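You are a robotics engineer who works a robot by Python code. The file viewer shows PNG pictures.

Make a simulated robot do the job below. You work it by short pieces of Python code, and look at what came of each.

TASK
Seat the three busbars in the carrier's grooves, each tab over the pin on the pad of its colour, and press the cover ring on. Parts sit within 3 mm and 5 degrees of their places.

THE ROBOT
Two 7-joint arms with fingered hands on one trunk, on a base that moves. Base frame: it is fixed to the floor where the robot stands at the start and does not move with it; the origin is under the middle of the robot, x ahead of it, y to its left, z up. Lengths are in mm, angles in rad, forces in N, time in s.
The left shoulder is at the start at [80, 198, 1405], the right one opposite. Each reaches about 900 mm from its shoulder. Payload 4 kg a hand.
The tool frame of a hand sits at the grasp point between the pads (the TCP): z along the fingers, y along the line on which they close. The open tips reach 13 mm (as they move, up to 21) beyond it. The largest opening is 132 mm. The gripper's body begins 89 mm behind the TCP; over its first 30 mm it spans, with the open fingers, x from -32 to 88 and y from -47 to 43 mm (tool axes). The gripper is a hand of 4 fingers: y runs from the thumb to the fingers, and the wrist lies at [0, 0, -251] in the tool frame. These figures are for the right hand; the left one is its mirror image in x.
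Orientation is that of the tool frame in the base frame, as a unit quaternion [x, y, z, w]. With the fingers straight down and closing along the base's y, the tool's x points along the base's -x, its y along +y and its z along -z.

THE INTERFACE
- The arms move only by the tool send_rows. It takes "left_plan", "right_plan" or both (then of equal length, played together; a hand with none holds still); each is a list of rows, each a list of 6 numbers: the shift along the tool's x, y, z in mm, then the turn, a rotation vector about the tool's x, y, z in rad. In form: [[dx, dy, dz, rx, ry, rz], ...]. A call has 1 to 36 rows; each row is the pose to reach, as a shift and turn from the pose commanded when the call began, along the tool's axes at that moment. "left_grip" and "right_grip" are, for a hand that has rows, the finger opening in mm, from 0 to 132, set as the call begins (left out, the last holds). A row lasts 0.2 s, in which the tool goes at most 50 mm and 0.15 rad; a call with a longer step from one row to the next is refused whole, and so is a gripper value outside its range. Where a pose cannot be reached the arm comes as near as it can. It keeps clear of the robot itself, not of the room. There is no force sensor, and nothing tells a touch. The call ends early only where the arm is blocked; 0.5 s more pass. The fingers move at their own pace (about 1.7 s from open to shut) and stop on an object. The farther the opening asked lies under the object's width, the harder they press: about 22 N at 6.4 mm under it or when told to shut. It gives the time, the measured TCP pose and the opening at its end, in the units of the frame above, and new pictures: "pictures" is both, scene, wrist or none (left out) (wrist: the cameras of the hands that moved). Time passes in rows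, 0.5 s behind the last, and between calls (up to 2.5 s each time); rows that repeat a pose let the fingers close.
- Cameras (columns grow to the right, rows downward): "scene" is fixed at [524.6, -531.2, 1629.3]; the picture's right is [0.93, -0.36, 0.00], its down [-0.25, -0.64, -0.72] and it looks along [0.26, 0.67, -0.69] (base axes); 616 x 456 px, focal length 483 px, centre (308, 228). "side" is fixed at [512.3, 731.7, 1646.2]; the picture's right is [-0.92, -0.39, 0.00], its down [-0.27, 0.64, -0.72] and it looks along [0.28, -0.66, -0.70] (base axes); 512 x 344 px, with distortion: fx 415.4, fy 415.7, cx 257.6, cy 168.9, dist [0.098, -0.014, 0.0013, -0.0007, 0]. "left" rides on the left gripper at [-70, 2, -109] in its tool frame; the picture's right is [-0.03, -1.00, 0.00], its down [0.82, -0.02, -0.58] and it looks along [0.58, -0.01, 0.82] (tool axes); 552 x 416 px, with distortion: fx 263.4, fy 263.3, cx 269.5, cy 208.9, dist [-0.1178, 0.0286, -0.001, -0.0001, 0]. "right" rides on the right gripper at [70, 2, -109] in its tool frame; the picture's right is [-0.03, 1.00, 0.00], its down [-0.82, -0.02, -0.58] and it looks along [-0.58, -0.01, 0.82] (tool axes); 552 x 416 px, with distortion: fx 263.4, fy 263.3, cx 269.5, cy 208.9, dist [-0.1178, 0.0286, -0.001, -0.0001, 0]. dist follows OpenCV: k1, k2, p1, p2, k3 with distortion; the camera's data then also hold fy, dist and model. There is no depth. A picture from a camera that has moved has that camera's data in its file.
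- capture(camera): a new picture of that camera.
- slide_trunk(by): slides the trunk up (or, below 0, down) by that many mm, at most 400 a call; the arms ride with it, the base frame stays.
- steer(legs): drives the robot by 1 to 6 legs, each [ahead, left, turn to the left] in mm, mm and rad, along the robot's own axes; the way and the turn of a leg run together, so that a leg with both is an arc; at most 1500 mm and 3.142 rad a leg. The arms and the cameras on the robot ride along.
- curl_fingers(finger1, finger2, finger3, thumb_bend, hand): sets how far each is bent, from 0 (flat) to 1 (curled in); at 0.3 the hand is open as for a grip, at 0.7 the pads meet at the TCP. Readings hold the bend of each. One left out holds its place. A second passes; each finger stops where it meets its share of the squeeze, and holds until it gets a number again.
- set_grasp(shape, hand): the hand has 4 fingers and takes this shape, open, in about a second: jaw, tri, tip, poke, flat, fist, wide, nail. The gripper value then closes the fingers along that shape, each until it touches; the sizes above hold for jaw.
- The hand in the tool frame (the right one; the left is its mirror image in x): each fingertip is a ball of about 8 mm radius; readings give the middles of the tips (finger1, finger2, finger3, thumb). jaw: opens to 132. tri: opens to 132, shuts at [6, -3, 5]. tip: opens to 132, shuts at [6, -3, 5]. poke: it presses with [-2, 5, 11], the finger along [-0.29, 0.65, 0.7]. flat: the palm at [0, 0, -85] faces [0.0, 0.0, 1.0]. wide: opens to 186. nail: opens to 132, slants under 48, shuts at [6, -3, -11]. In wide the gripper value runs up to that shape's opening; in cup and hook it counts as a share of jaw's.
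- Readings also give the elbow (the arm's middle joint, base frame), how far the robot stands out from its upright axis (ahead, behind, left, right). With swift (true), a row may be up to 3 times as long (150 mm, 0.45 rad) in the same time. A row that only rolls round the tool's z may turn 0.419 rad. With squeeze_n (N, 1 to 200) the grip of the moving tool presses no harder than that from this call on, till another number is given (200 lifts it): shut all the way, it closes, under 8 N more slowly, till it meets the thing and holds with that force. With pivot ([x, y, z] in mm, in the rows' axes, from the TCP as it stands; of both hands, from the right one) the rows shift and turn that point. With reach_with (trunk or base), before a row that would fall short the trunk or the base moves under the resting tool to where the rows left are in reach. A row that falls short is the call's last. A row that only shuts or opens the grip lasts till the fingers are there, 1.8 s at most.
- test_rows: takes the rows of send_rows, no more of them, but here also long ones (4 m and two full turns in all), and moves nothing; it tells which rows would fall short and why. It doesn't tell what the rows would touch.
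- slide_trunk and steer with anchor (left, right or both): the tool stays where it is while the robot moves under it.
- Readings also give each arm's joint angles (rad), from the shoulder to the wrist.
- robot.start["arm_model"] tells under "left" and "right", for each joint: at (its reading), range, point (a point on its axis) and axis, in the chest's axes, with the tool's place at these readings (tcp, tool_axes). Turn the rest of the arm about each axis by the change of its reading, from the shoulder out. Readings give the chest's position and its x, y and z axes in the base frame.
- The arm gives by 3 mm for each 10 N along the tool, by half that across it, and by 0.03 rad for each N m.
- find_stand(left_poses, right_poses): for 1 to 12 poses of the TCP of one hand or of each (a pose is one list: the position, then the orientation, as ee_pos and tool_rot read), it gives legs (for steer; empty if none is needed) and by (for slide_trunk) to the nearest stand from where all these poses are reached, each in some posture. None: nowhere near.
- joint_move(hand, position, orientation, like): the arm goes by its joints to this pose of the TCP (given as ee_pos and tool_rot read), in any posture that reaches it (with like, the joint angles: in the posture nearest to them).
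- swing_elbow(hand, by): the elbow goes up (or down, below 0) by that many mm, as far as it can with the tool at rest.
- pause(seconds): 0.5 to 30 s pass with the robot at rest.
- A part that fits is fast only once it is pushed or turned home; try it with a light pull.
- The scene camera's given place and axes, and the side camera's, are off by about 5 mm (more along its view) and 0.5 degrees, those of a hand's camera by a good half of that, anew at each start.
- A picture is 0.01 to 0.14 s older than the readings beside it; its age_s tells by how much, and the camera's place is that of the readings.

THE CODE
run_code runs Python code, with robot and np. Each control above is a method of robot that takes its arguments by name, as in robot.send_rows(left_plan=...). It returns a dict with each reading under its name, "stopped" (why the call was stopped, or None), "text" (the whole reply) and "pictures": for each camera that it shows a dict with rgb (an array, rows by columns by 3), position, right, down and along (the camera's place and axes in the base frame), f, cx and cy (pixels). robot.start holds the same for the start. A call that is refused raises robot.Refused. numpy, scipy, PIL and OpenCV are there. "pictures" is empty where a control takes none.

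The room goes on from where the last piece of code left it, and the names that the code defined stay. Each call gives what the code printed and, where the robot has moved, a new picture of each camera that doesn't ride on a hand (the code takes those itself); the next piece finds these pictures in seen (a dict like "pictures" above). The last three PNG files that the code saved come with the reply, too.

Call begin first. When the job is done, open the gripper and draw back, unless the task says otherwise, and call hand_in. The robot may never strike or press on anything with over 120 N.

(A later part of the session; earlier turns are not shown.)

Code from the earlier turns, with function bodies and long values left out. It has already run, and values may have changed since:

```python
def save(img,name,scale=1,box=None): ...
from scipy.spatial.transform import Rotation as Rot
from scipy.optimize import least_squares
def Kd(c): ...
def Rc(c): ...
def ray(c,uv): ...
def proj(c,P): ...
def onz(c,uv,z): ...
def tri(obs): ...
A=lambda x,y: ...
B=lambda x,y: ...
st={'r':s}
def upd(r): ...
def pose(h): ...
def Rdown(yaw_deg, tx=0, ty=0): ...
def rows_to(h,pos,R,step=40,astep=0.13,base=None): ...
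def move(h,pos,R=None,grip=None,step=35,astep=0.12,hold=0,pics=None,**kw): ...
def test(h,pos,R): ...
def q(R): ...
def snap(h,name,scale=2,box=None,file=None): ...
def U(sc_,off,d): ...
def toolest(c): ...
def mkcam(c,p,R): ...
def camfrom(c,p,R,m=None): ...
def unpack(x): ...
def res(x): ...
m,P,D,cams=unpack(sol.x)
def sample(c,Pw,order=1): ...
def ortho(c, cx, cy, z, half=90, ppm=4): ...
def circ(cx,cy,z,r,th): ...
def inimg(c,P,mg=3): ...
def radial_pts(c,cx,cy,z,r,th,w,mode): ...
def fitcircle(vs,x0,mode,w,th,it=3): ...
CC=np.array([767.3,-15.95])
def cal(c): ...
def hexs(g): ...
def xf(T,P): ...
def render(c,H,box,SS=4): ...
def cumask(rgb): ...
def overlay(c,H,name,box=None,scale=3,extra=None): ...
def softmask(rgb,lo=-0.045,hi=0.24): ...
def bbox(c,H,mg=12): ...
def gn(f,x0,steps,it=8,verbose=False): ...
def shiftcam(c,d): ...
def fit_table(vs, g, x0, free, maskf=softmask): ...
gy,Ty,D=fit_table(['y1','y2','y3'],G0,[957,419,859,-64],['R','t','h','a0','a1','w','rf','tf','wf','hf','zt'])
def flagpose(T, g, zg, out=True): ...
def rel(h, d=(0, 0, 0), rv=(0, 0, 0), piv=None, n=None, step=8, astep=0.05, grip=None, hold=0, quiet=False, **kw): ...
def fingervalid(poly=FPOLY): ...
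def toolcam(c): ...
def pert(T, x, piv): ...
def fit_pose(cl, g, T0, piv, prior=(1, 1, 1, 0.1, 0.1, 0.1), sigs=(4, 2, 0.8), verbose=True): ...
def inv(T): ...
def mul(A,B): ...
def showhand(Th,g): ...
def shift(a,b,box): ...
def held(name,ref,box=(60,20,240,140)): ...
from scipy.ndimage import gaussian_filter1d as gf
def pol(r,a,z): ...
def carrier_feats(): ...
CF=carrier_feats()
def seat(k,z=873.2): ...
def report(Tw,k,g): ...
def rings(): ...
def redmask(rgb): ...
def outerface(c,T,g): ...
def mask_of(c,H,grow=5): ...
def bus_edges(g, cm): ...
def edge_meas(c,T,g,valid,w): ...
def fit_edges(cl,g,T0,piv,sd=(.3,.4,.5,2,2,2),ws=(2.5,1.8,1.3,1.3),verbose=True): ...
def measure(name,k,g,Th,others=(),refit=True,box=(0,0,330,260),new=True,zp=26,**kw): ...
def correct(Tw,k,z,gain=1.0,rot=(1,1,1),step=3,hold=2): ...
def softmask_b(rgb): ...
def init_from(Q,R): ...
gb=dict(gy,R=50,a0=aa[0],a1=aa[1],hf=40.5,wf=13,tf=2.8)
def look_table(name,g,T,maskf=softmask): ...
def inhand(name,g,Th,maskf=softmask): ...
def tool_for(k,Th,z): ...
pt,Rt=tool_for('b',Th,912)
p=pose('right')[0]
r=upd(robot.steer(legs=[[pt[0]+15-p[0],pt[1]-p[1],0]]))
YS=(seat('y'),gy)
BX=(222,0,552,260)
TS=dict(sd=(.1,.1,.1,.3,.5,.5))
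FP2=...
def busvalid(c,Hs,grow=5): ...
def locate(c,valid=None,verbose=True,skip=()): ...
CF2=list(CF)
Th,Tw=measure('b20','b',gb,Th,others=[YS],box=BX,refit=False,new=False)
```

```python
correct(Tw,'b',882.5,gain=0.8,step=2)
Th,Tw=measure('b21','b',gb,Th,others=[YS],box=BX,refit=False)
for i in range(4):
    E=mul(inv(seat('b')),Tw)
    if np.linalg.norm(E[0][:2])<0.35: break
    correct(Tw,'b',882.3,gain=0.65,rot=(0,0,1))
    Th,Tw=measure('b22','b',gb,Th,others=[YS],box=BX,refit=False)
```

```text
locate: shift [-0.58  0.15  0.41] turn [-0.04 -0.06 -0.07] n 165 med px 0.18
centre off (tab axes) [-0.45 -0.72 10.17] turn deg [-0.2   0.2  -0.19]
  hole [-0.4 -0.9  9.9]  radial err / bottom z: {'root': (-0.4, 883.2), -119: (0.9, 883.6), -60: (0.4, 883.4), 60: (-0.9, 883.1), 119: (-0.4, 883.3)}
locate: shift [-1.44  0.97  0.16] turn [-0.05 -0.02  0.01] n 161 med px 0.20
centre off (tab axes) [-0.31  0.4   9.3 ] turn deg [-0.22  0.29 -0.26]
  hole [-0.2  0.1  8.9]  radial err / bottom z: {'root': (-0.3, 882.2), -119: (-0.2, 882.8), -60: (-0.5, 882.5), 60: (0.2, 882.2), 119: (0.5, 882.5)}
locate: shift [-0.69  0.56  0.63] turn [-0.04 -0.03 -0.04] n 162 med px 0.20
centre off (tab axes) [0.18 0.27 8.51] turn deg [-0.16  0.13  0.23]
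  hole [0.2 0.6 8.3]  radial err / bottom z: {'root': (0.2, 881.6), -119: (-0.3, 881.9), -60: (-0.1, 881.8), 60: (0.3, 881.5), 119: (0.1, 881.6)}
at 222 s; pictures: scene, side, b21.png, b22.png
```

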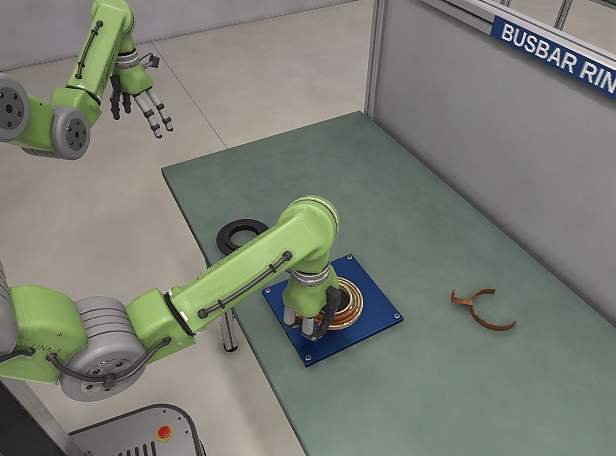

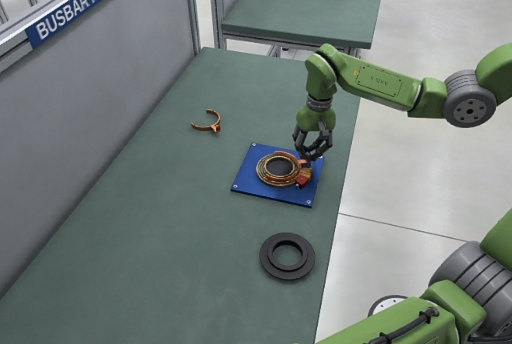

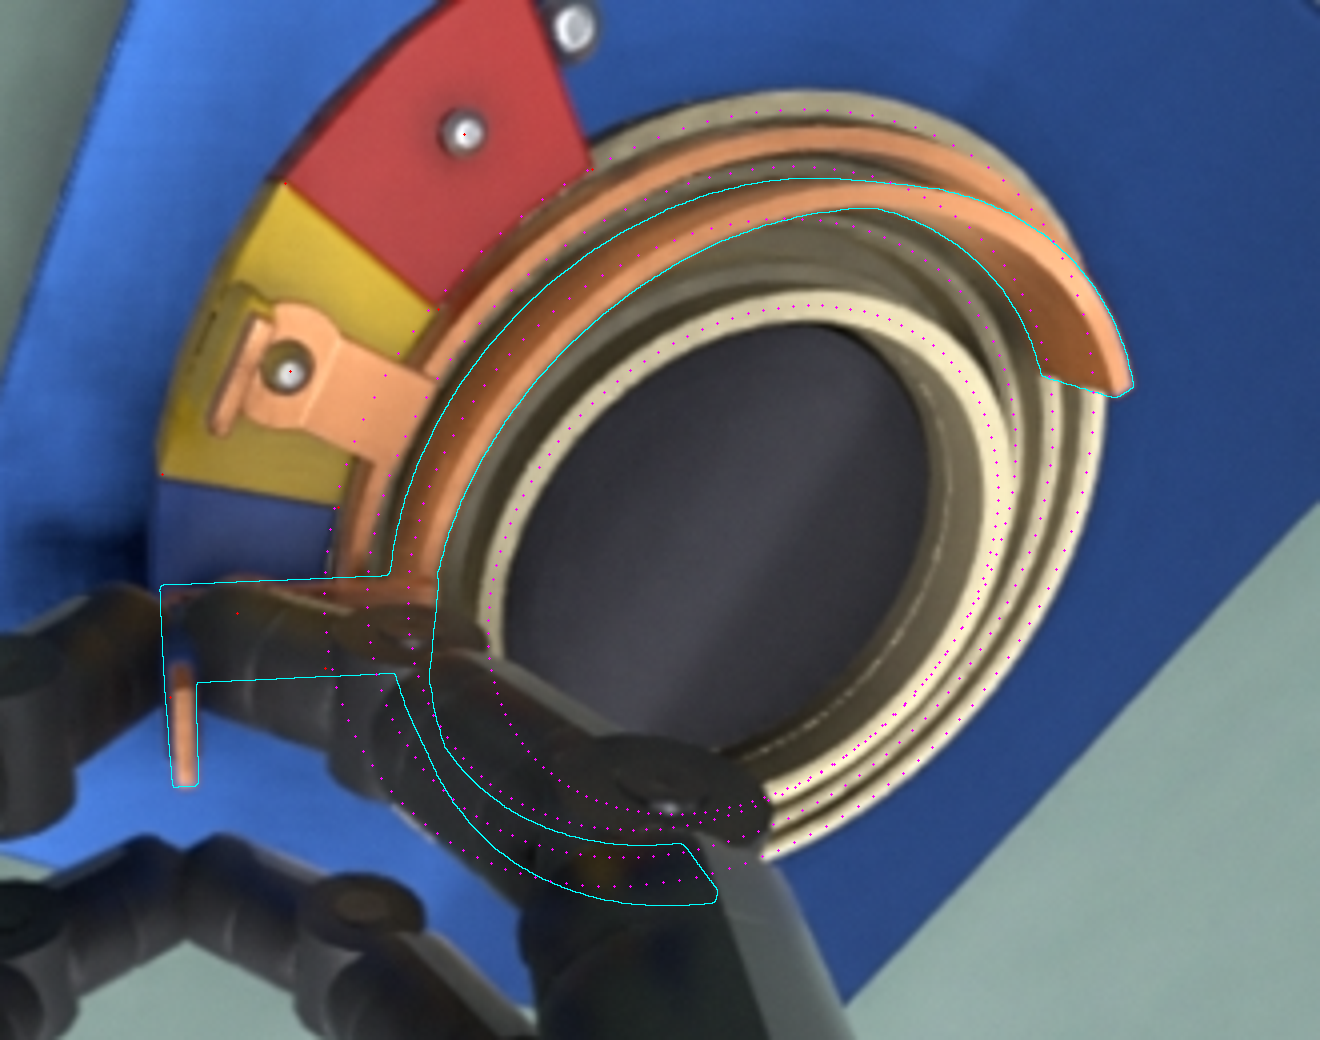

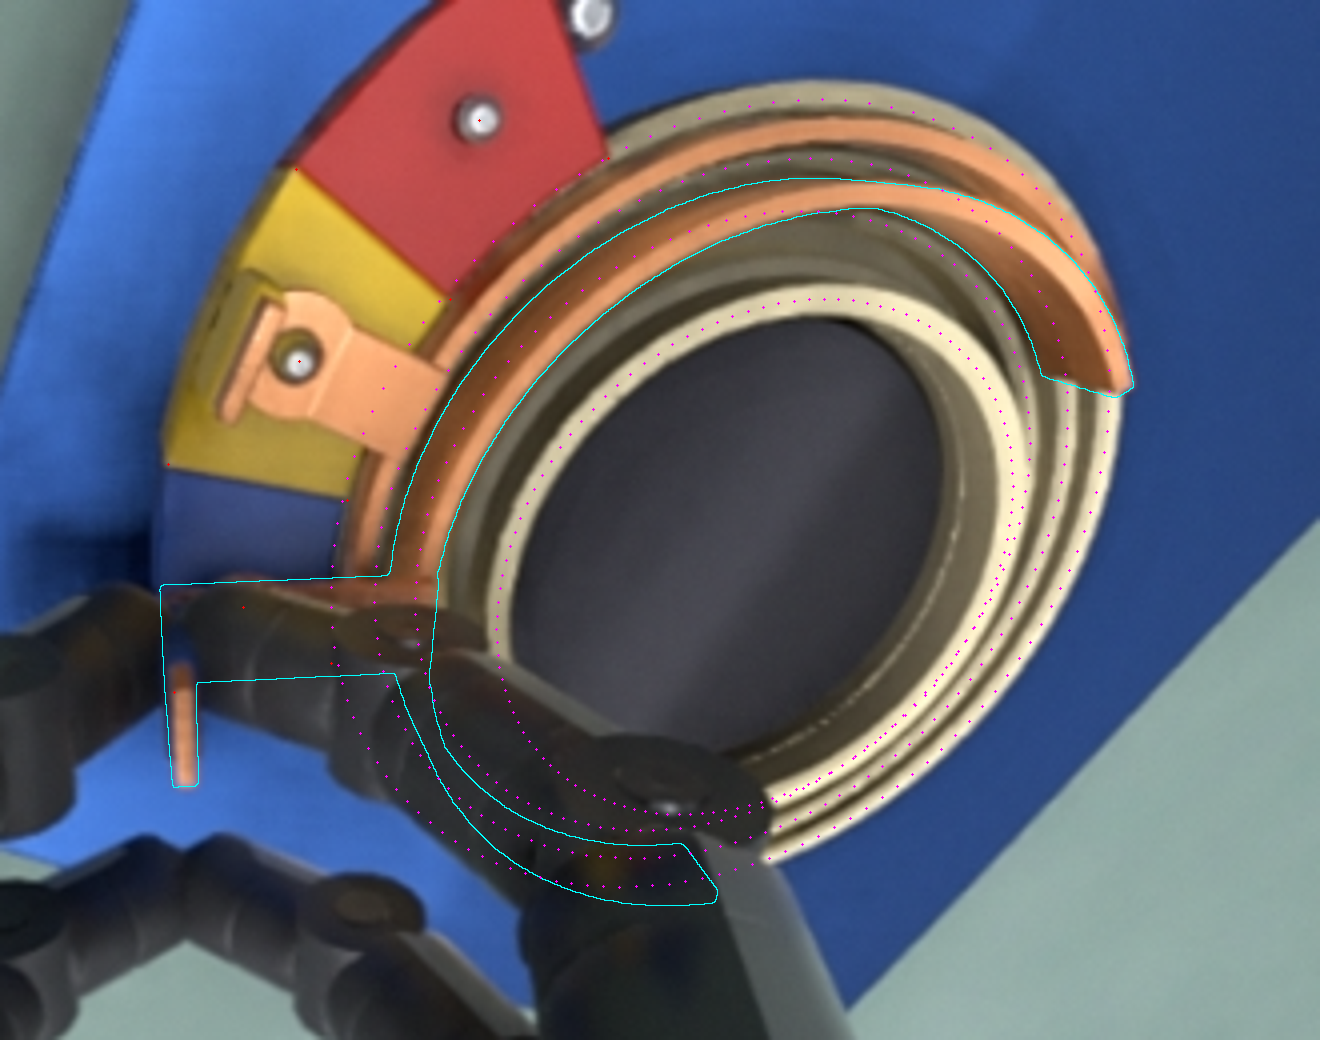

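```python
rel('right',[0,0,-4],step=1,hold=1)
Th,Tw=measure('b23','b',gb,Th,others=[YS],box=BX,refit=False)
```

```text
right at [706.6 -72.7 907.6] w 1.1 [[18.3, 6.1, 3.7], [-17.9, 4.3, 4.8], [-18.3, -4.6, 4.7], [17.9, -7.0, 4.5]]
locate: shift [-1.17  0.78 -0.04] turn [-0.04 -0.01 -0.08] n 155 med px 0.21
centre off (tab axes) [-0.29 -0.29  4.01] turn deg [-0.17  0.11  0.28]
  hole [-0.3  0.1  3.9]  radial err / bottom z: {'root': (-0.3, 877.1), -119: (0.4, 877.4), -60: (0.1, 877.3), 60: (-0.4, 877.0), 119: (-0.1, 877.1)}
at 223 s; pictures: scene, side, b23.png
```

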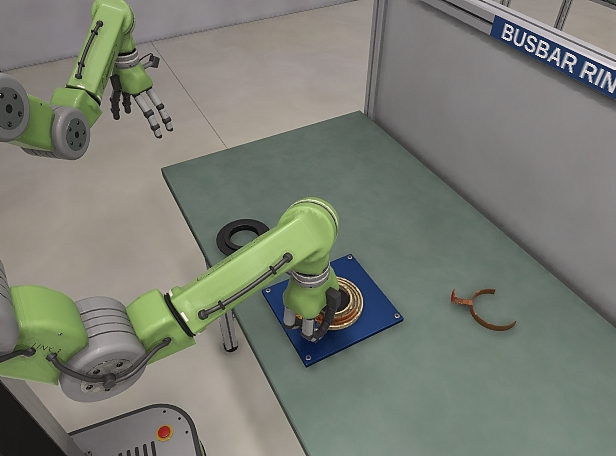

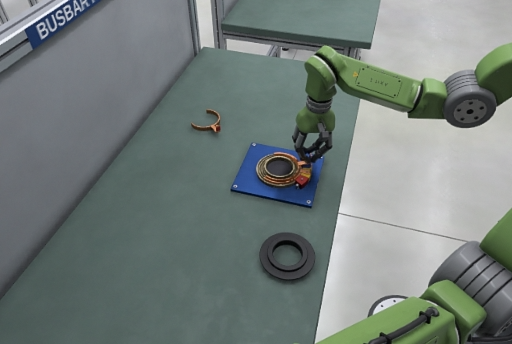

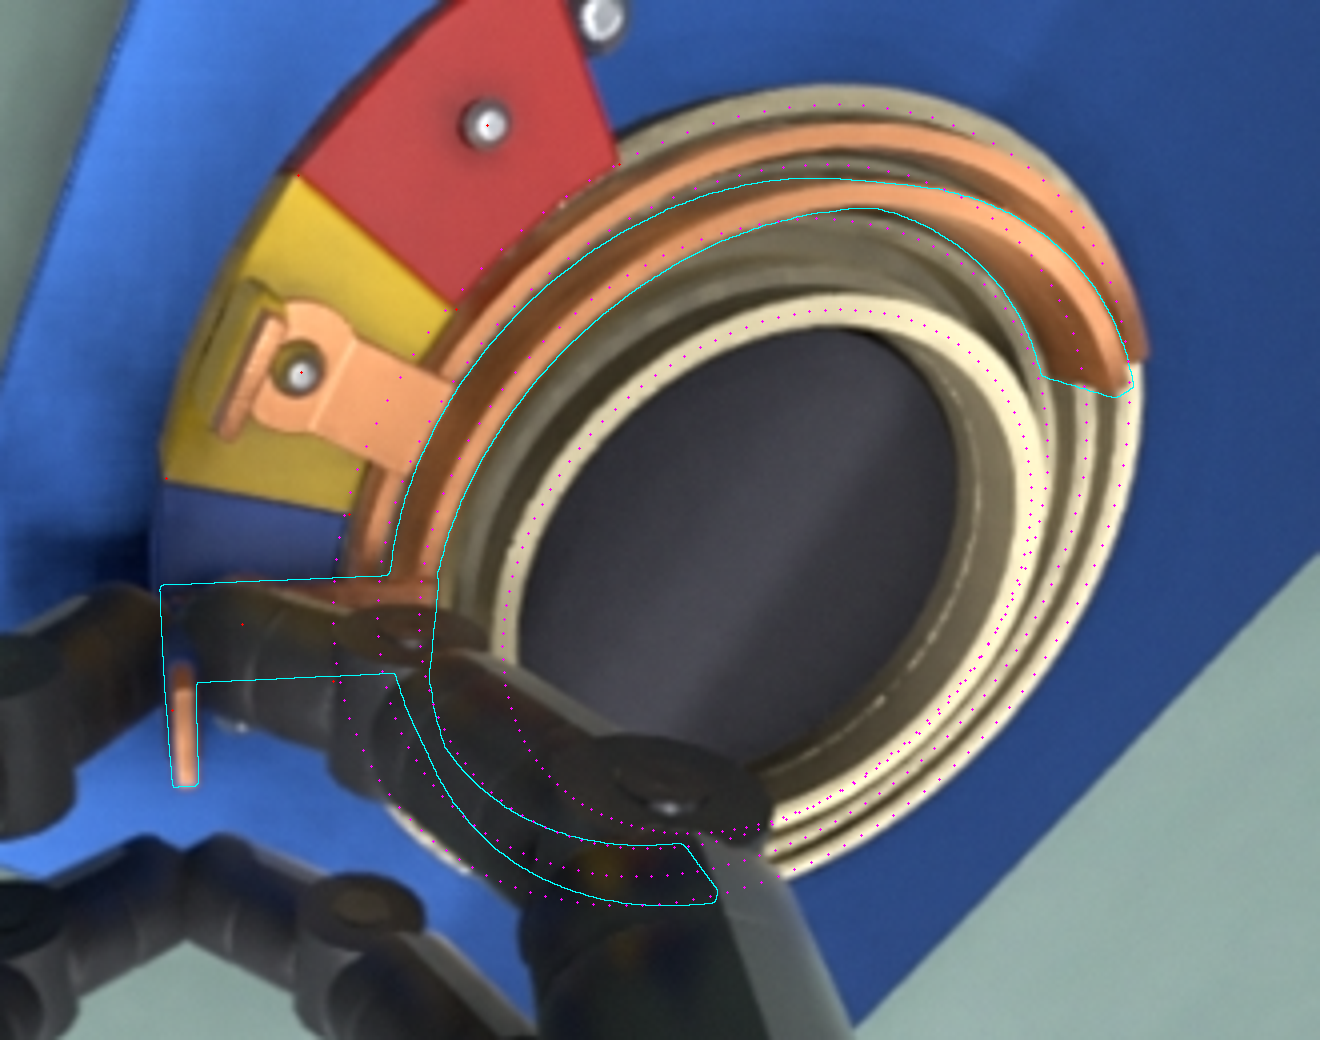

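```python
rel('right',[0,0,-2.2],step=1,hold=1)
Th,Tw=measure('b24','b',gb,Th,others=[YS],box=BX,refit=False)
rel('right',grip=22,hold=4)
c=snap('right','b25',4,BX)
rel('right',[0,0,30],step=5)
move('right',[735,-25,945],Rdown(-58),grip=132,hold=5)
BS=(seat('b'),gb)
def inspect(name,L,box,scale=4):
    c=cal(snap('right',name));Hs=[xf(T,hexs(g)) for T,g in L]
    V=np.ones((416,552),bool);V[140:,:140]=False;V[140:,400:]=False;V[205:,:160]=False;V[205:,380:]=False
    for H in Hs: V&=~mask_of(c,H)
    c=locate(c,V);cams[name]=c
    overlay(c,np.concatenate(Hs),name+'.png',box,scale);return c
inspect('b26',[YS,BS],(150,20,420,240));
```

```text
right at [707.  -73.2 904.8] w 1.1 [[18.3, 6.1, 3.7], [-17.9, 4.3, 4.8], [-18.3, -4.6, 4.7], [17.9, -7.0, 4.5]]
locate: shift [-1.49  0.45  0.66] turn [-0.02 -0.05 -0.06] n 152 med px 0.20
centre off (tab axes) [-0.01 -0.05  2.38] turn deg [-0.22  0.13  0.27]
  hole [0.  0.3 2.2]  radial err / bottom z: {'root': (-0.0, 875.5), -119: (0.0, 875.8), -60: (0.0, 875.7), 60: (-0.1, 875.4), 119: (-0.0, 875.5)}
right at [707.1 -73.2 905.1] w 22.9 [[17.6, 18.8, 4.8], [-17.8, 18.7, 4.6], [-17.7, -19.2, 6.1], [17.3, -19.0, 5.3]]
right at [706.6 -72.8 935.4] w 22.9 [[17.6, 18.8, 4.8], [-17.8, 18.7, 4.6], [-17.7, -19.2, 6.1], [17.3, -19.0, 5.3]]
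right at [734.  -23.9 945.3] err [-1.   1.1  0.3] rot err deg [-0.09  0.31 -0.15] w 131.8
locate: shift [-0.03 -0.05  0.16] turn [-0.04 -0.1  -0.04] n 263 med px 0.18
at 230 s; pictures: scene, side, b24.png, b25.png, b26.png
```

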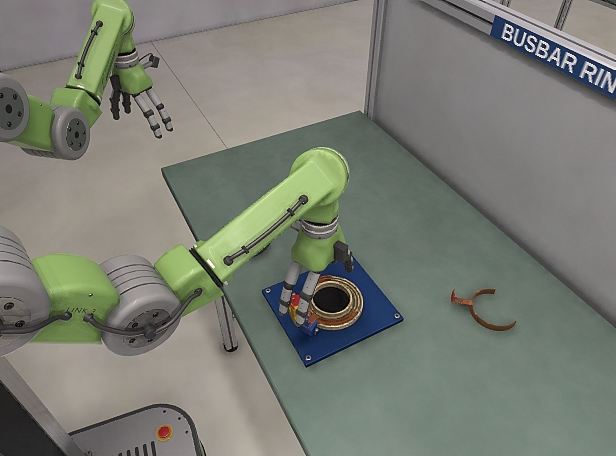

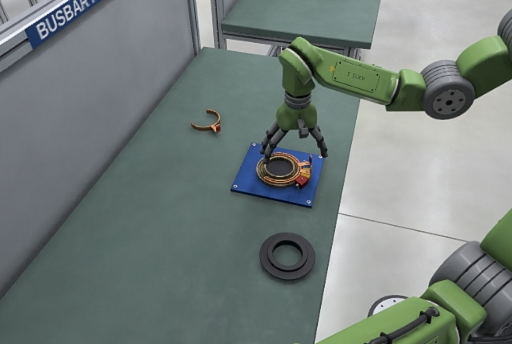

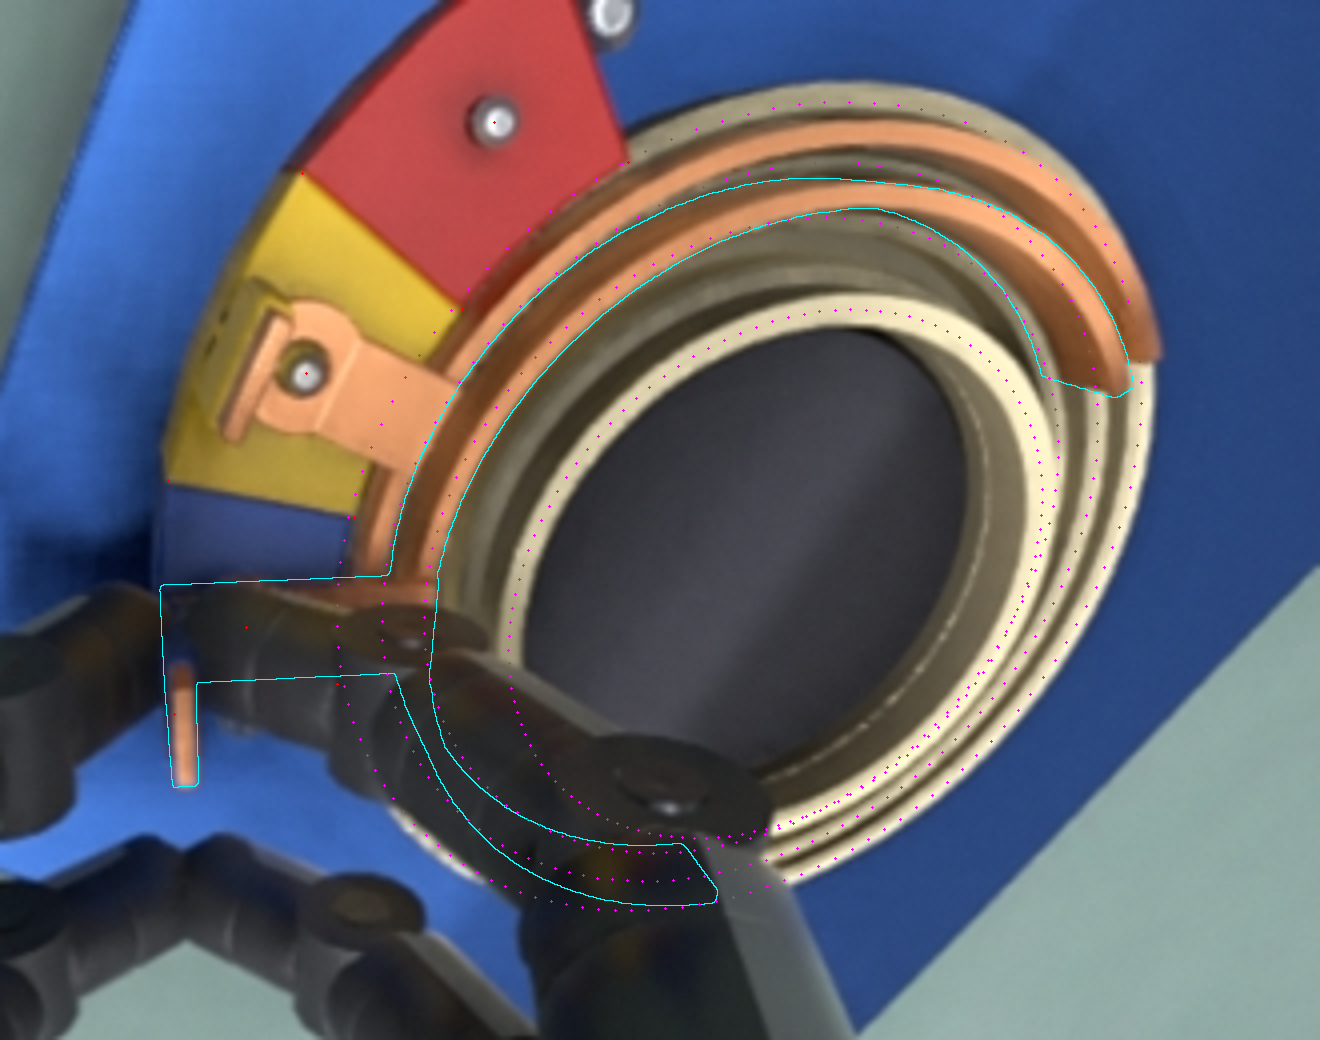

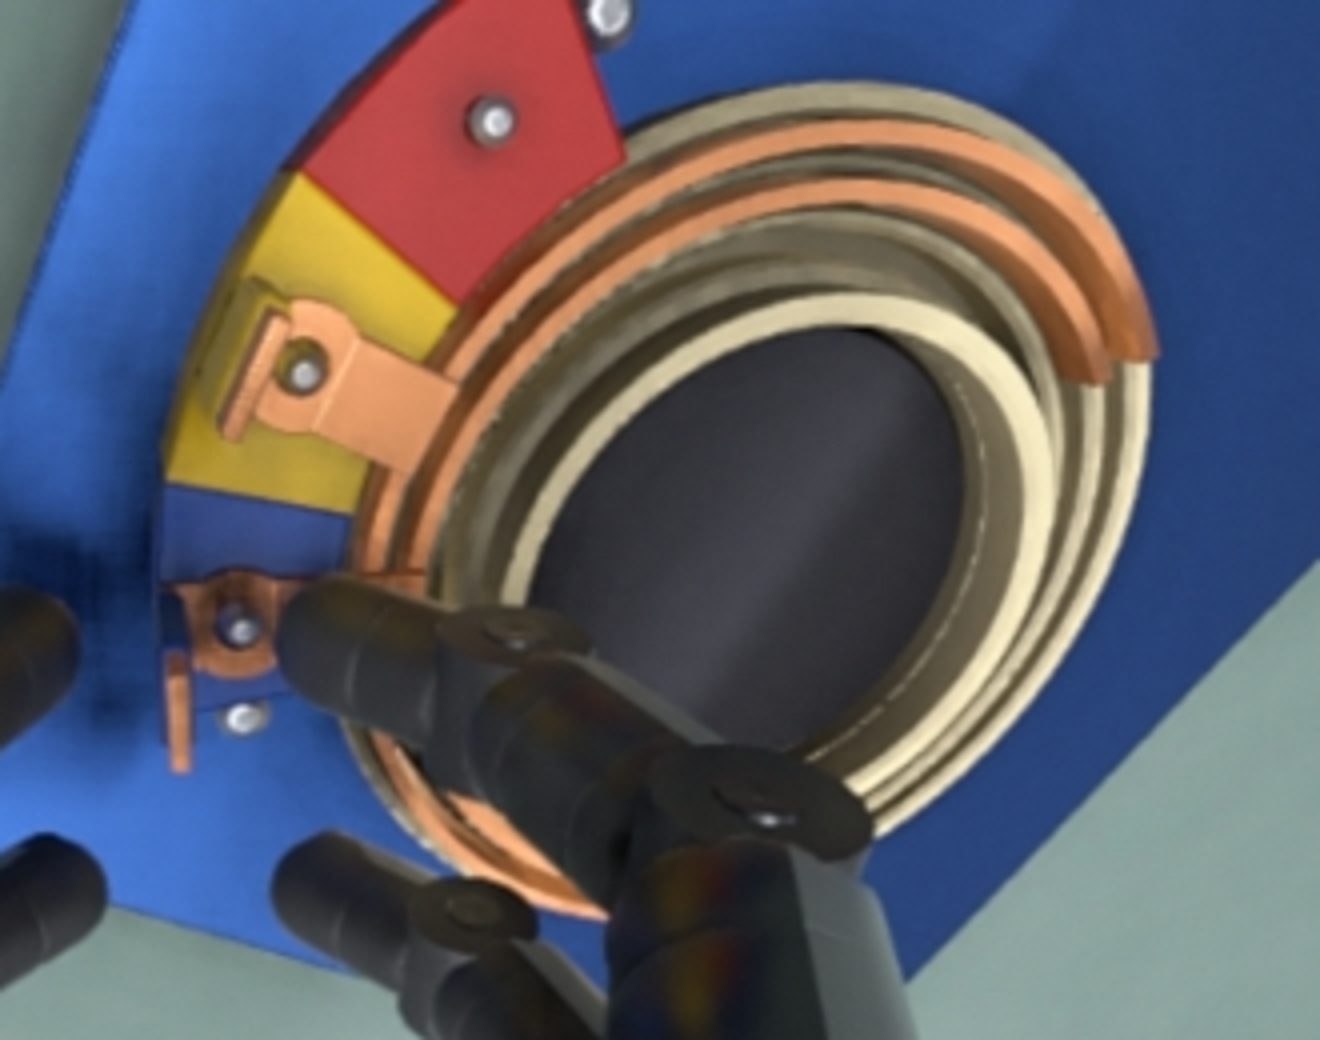

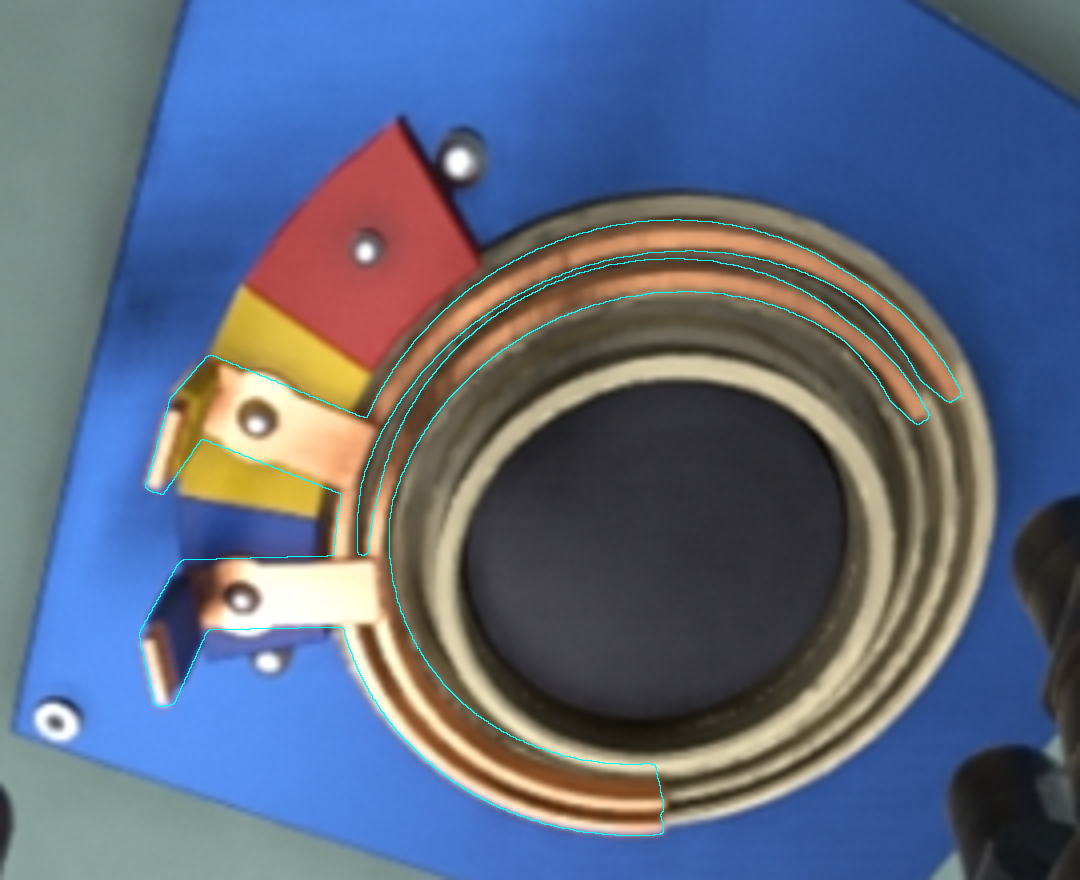

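```python
move('right',[735,-40,970],Rdown(-20))
move('right',[720,-90,970],Rdown(50))
x,y,hd=st['r']['robot x, y, heading']
r=upd(robot.steer(legs=[[450-x,60-y,0]]));print(r['robot x, y, heading'],pose('right')[0])
move('right',[1025,-115,935],Rdown(55))
c=snap('right','r1',3,(100,0,450,330));cams['r1']=cal(c)
move('right',[1030,-120,935],Rdown(135))
c=snap('right','r2',3,(100,0,450,330));cams['r2']=cal(c)
move('right',[1020,-120,950],Rdown(50))
move('right',[1015,-125,930],Rdown(50,0,-25))
c=snap('right','r3',3,(100,0,450,330));cams['r3']=cal(c)
move('right',[1010,-100,950],Rdown(55))
```

```text
right at [735.8 -40.9 970.9] err [ 0.8 -0.9  0.9] rot err deg [ 0.19 -0.27  0.42] w 131.7
right at [720.7 -89.4 968.5] err [ 0.7  0.6 -1.5] rot err deg [ 0.1   0.05 -0.2 ] w 131.7
[455.6, 55.5, -0.001] [966.5 -63.9 969.6]
right at [1026.1 -114.2  934.3] err [ 1.1  0.8 -0.7] rot err deg [ 0.25  0.26 -0.23] w 131.7
right at [1030.3 -120.7  934.4] err [ 0.3 -0.7 -0.6] rot err deg [-0.26 -0.02  0.33] w 131.7
right at [1021.1 -119.6  949.4] err [ 1.1  0.4 -0.6] rot err deg [-0.16 -0.2  -0.35] w 131.7
right at [1013.5 -125.8  932.7] err [-1.5 -0.8  2.7] rot err deg [-0.06  0.24  0.07] w 131.7
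right at [1011.3  -98.7  949.2] err [ 1.3  1.3 -0.8] rot err deg [ 0.31 -0.1   0.18] w 131.7
at 246 s; pictures: scene, side, r1.png, r2.png, r3.png
```

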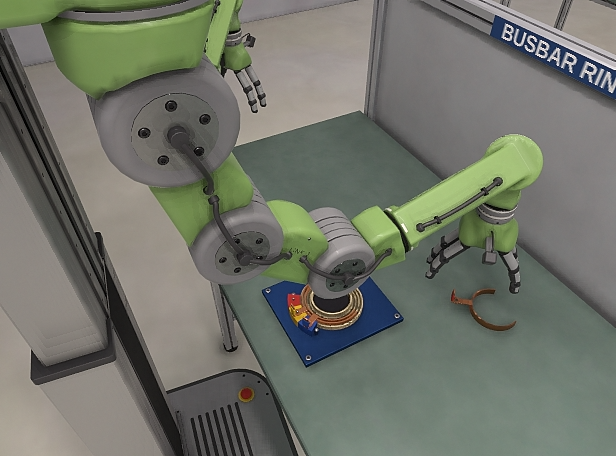

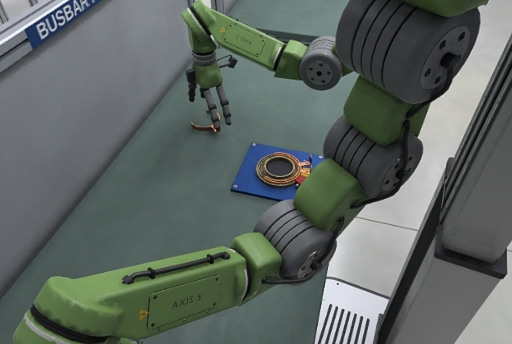

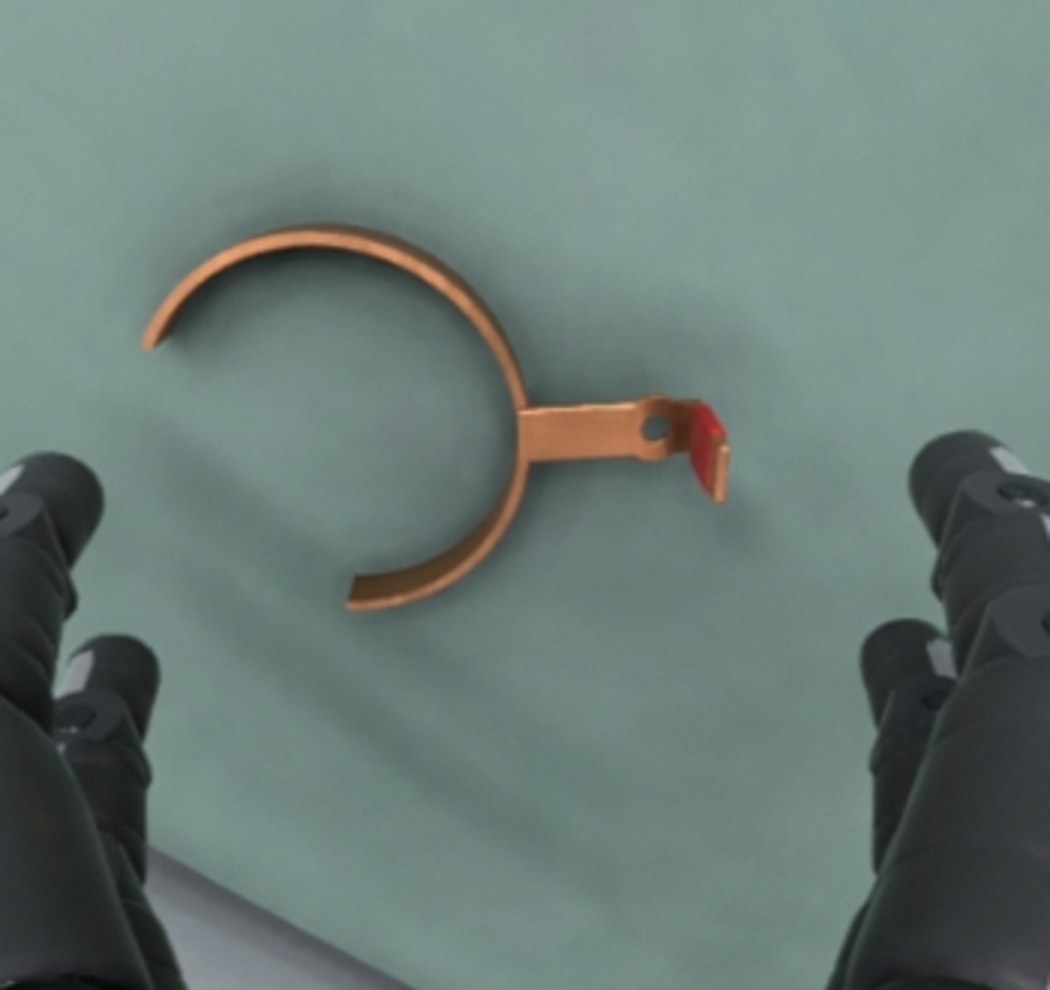

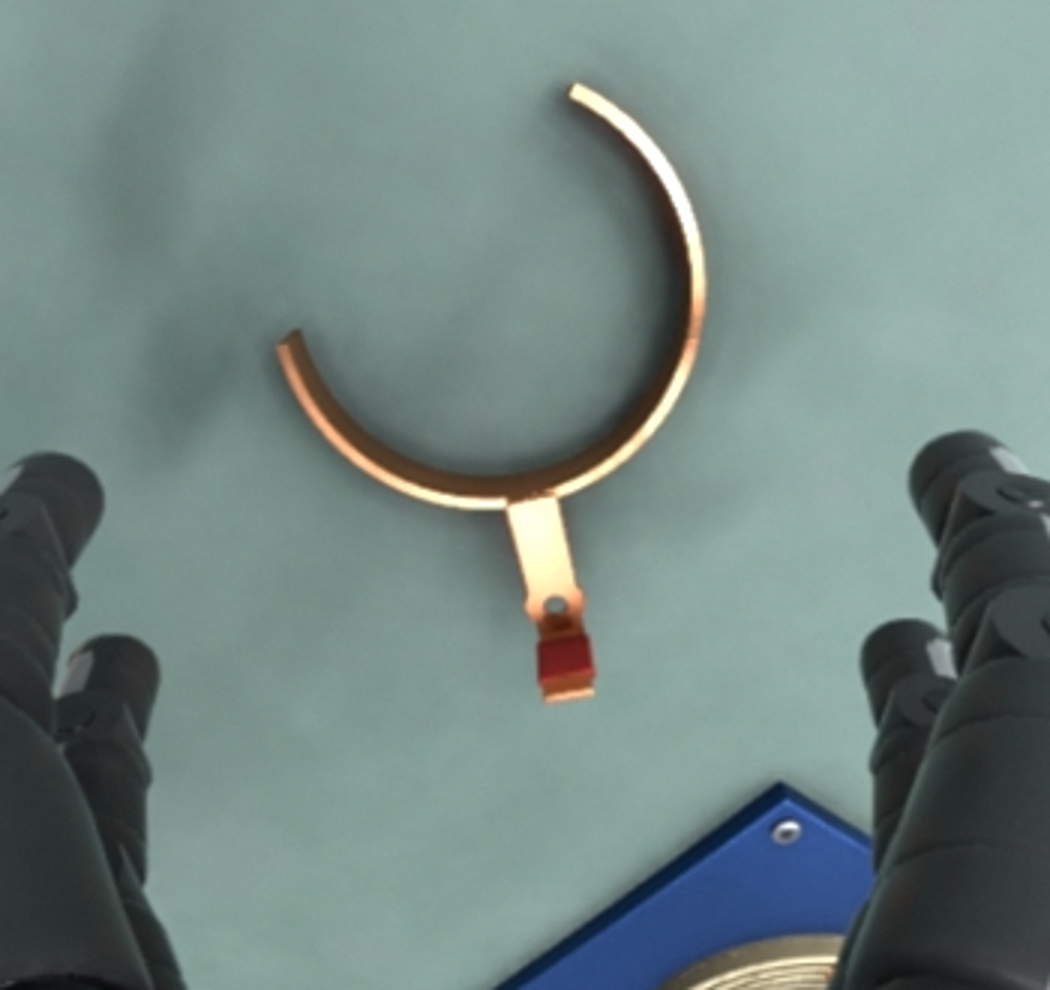

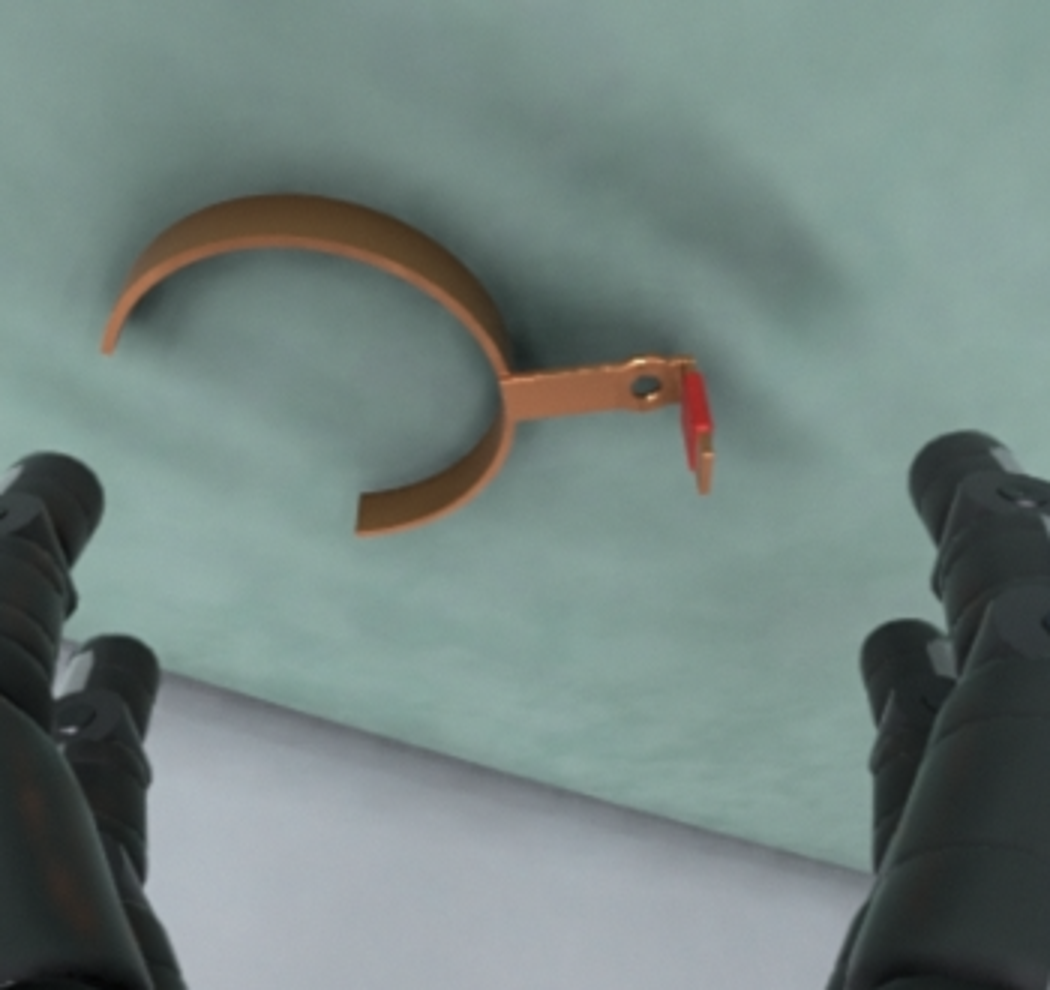

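```python
o={'r1':U(3,(100,0),dict(A=(148,348),B=(347,607),hole=(655,428))),'r2':U(3,(100,0),dict(A=(572,90),B=(283,346),hole=(555,605))),'r3':U(3,(100,0),dict(A=(107,352),B=(357,532),hole=(647,386)))}
Q={k:tri([(cams[n],o[n][k]) for n in o]) for k in ('A','B','hole')};print(Q)
c0,ang,aa=init_from(Q,44)
gr=dict(gb,R=44,a0=aa[0],a1=aa[1])
g_,Tr,D=fit_table(['r1','r3'],gr,[c0[0],c0[1],859.7,ang],['R','a0','a1','rf'])
gr.update(a0=g_['a0'],a1=g_['a1'])
H=xf(Tr,hexs(gr))
save(np.vstack([overlay(shiftcam(cams[n],D[i]),H,None,(120,30,380,220),3) for i,n in enumerate(['r1','r3'])]),'a.png')
Tr=(np.r_[Tr[0][:2],859.7],Tr[1])
pg,Rg=flagpose(Tr,gr,25.5,out=True)
RIDEAL=Rdown(-90).inv()
move('right',pg+[0,0,50],Rg,grip=30,hold=6)
move('right',pg+[0,0,22],Rg,step=10,hold=1)
Th=look_table('r4',gr,Tr)
```

```text
{'A': (array([1072.33, -181.63,  873.61]), [array([-0.9, -0.2]), array([ 0.1, -0.1]), array([1., 0.])]), 'B': (array([1083.33, -106.37,  873.43]), [array([-0.3, -0.6]), array([-0.2, -0.4]), array([0.7, 0.5])]), 'hole': (array([ 995.34, -101.01,  876.34]), [array([-0.5,  0.3]), array([ 0.2, -0.2]), array([0.7, 0. ])])}
[1056.25 -140.9 ] 146.7809357569569 [np.float64(-94.8808463014517), np.float64(144.7624647641685)] [np.float64(-0.21299836706103292), np.float64(-0.12334034620452172), np.float64(-0.18446435248115733)]
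pose [1059.76 -139.27  855.84  146.91] cost 264.1 {'R': 45.2, 'a0': -94.18, 'a1': 142.95, 'rf': 84.5} D [[1.1, 0.3, 0.2], [-1.1, -0.3, -0.2]]
right at [1000.6  -80.   937.6] err [-0.19 -0.64 -2.6 ] rot err deg [ 0.    0.   -0.04] w 33.2
right at [1001.   -78.7  913. ] err [0.21 0.66 0.8 ] rot err deg [ 0.05  0.16 -0.04] w 30.6
fit [ 2.06  2.62  0.09  0.01  0.06 -0.19] cost 193.4
pinch in model [80.62 -3.35 48.27] rot [ 0.06  0.14 -0.16]
at 249 s; pictures: scene, side, a.png, r4.png
```

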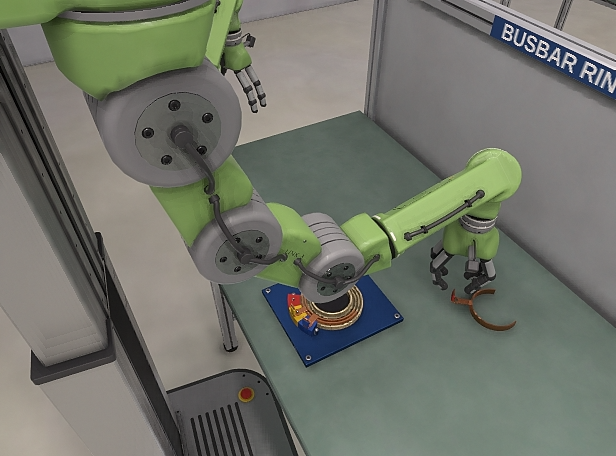

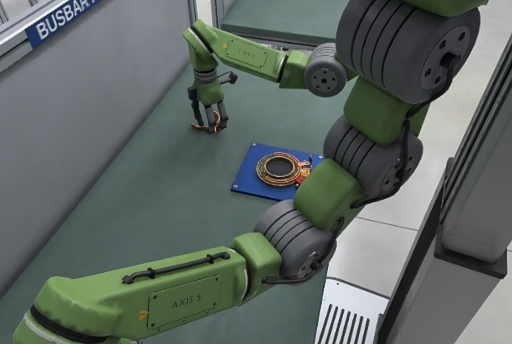

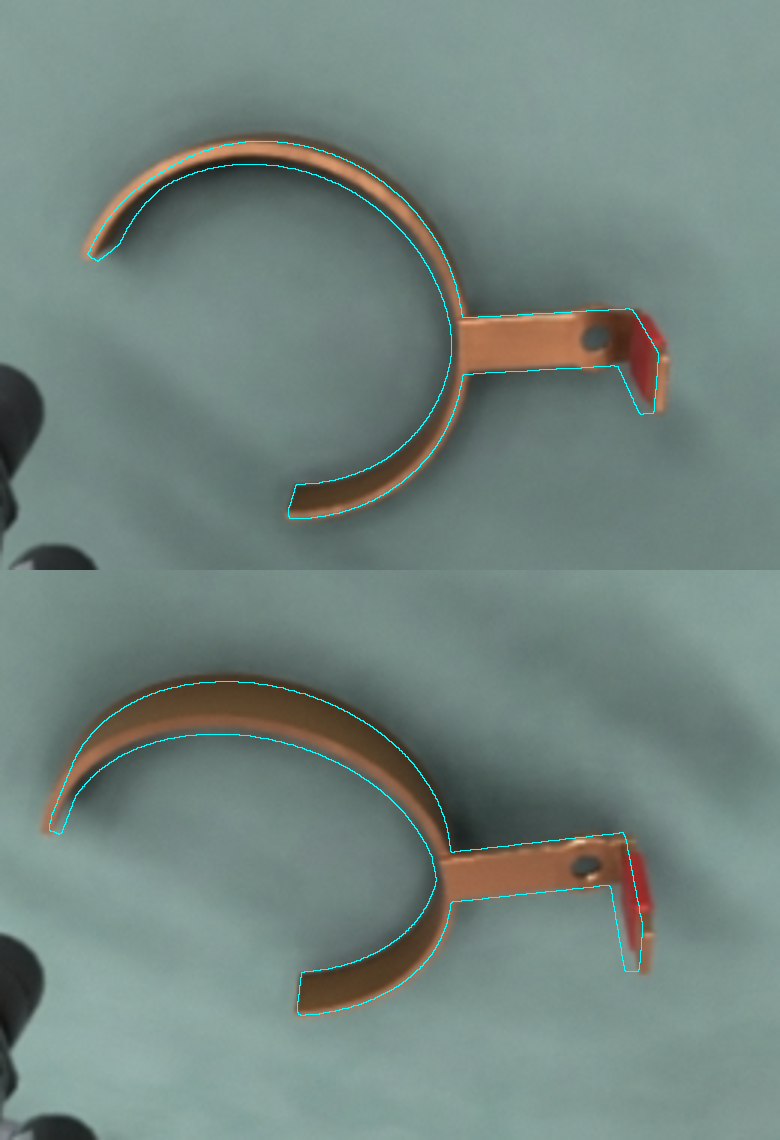

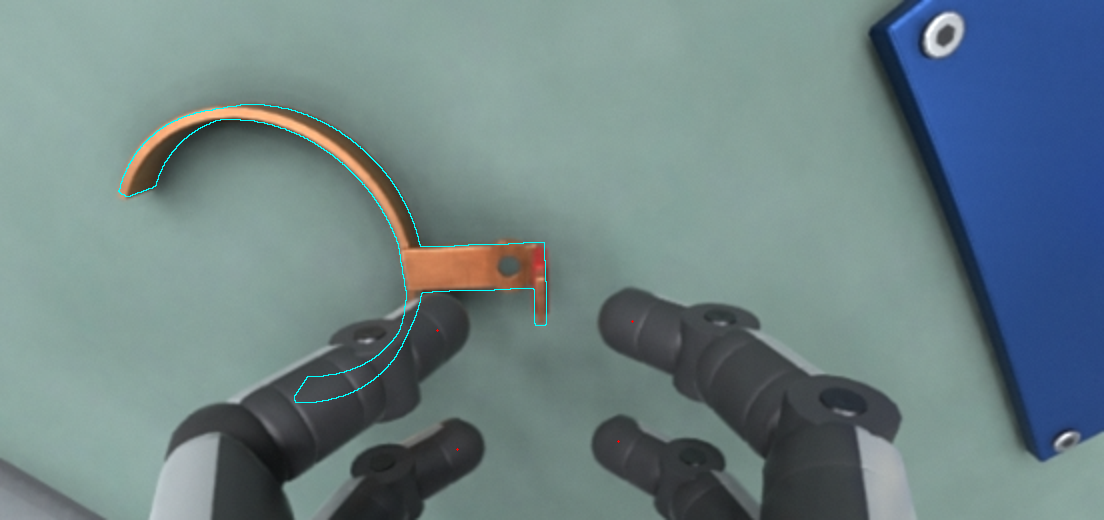

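```python
gr.update(a0=-94.7,a1=144.7)
Tr=mul(cams['r4']['tool'],Th)
pm=xf(inv(Th),[18,0,4.5])
rel('right',Tr[1].apply([82.2-pm[0],0.5-pm[1],-15]),step=5,hold=1)
Th=look_table('r5',gr,Tr)
Tr=mul(cams['r5']['tool'],Th);pm=xf(inv(Th),[18,0,4.5])
rel('right',Tr[1].apply([.7*(82.2-pm[0]),.7*(0.5-pm[1]),25.8-pm[2]]),step=3,hold=1)
Th=look_table('r6',gr,Tr)
pm=xf(inv(Th),[18,0,4.5])
assert abs(pm[1]-.5)<1.5 and abs(pm[0]-82)<1.5 and 24<pm[2]<27.5
rel('right',grip=0,hold=6)
Th=inhand('r7',gr,Th)
rel('right',[0,0,13],step=3)
Th=inhand('r8',gr,Th)
```

```text
right at [998.  -81.2 899.5] w 30.6 [[18.3, 23.2, 5.3], [-17.5, 22.0, 5.5], [-18.1, -22.4, 4.7], [17.5, -23.0, 5.0]]
fit [-0.75 -0.77  0.09  0.01  0.06 -0.29] cost 217.2
pinch in model [82.04  1.04 34.73] rot [ 0.09  0.17 -0.37]
right at [997.7 -80.8 889.5] w 30.6 [[18.3, 23.2, 5.3], [-17.5, 22.0, 5.5], [-18.1, -22.4, 4.7], [17.5, -23.0, 5.0]]
fit [1.36 0.58 0.16 0.02 0.08 0.33] cost 265.0
pinch in model [81.59  0.83 25.54] rot [ 0.15  0.13 -0.16]
right at [997.7 -81.  889.3] w 0.0 [[18.0, 7.0, 4.3], [-17.6, 4.7, 4.9], [-18.5, -4.1, 5.6], [17.7, -6.2, 3.8]]
r7 t 254.0 w 0.0 pinch in model [81.57  0.54 26.84] rot vs ideal (model axes, deg) [ 0.32  0.23 -0.23]
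right at [998.9 -80.9 903.1] w 0.0 [[18.0, 7.0, 4.3], [-17.6, 4.7, 4.9], [-18.5, -4.1, 5.6], [17.7, -6.2, 3.8]]
r8 t 255.3 w 0.0 pinch in model [81.8   0.6  27.07] rot vs ideal (model axes, deg) [-0.04 -3.14 -0.23]
at 255 s; pictures: scene, side, r6.png, r7.png, r8.png
```

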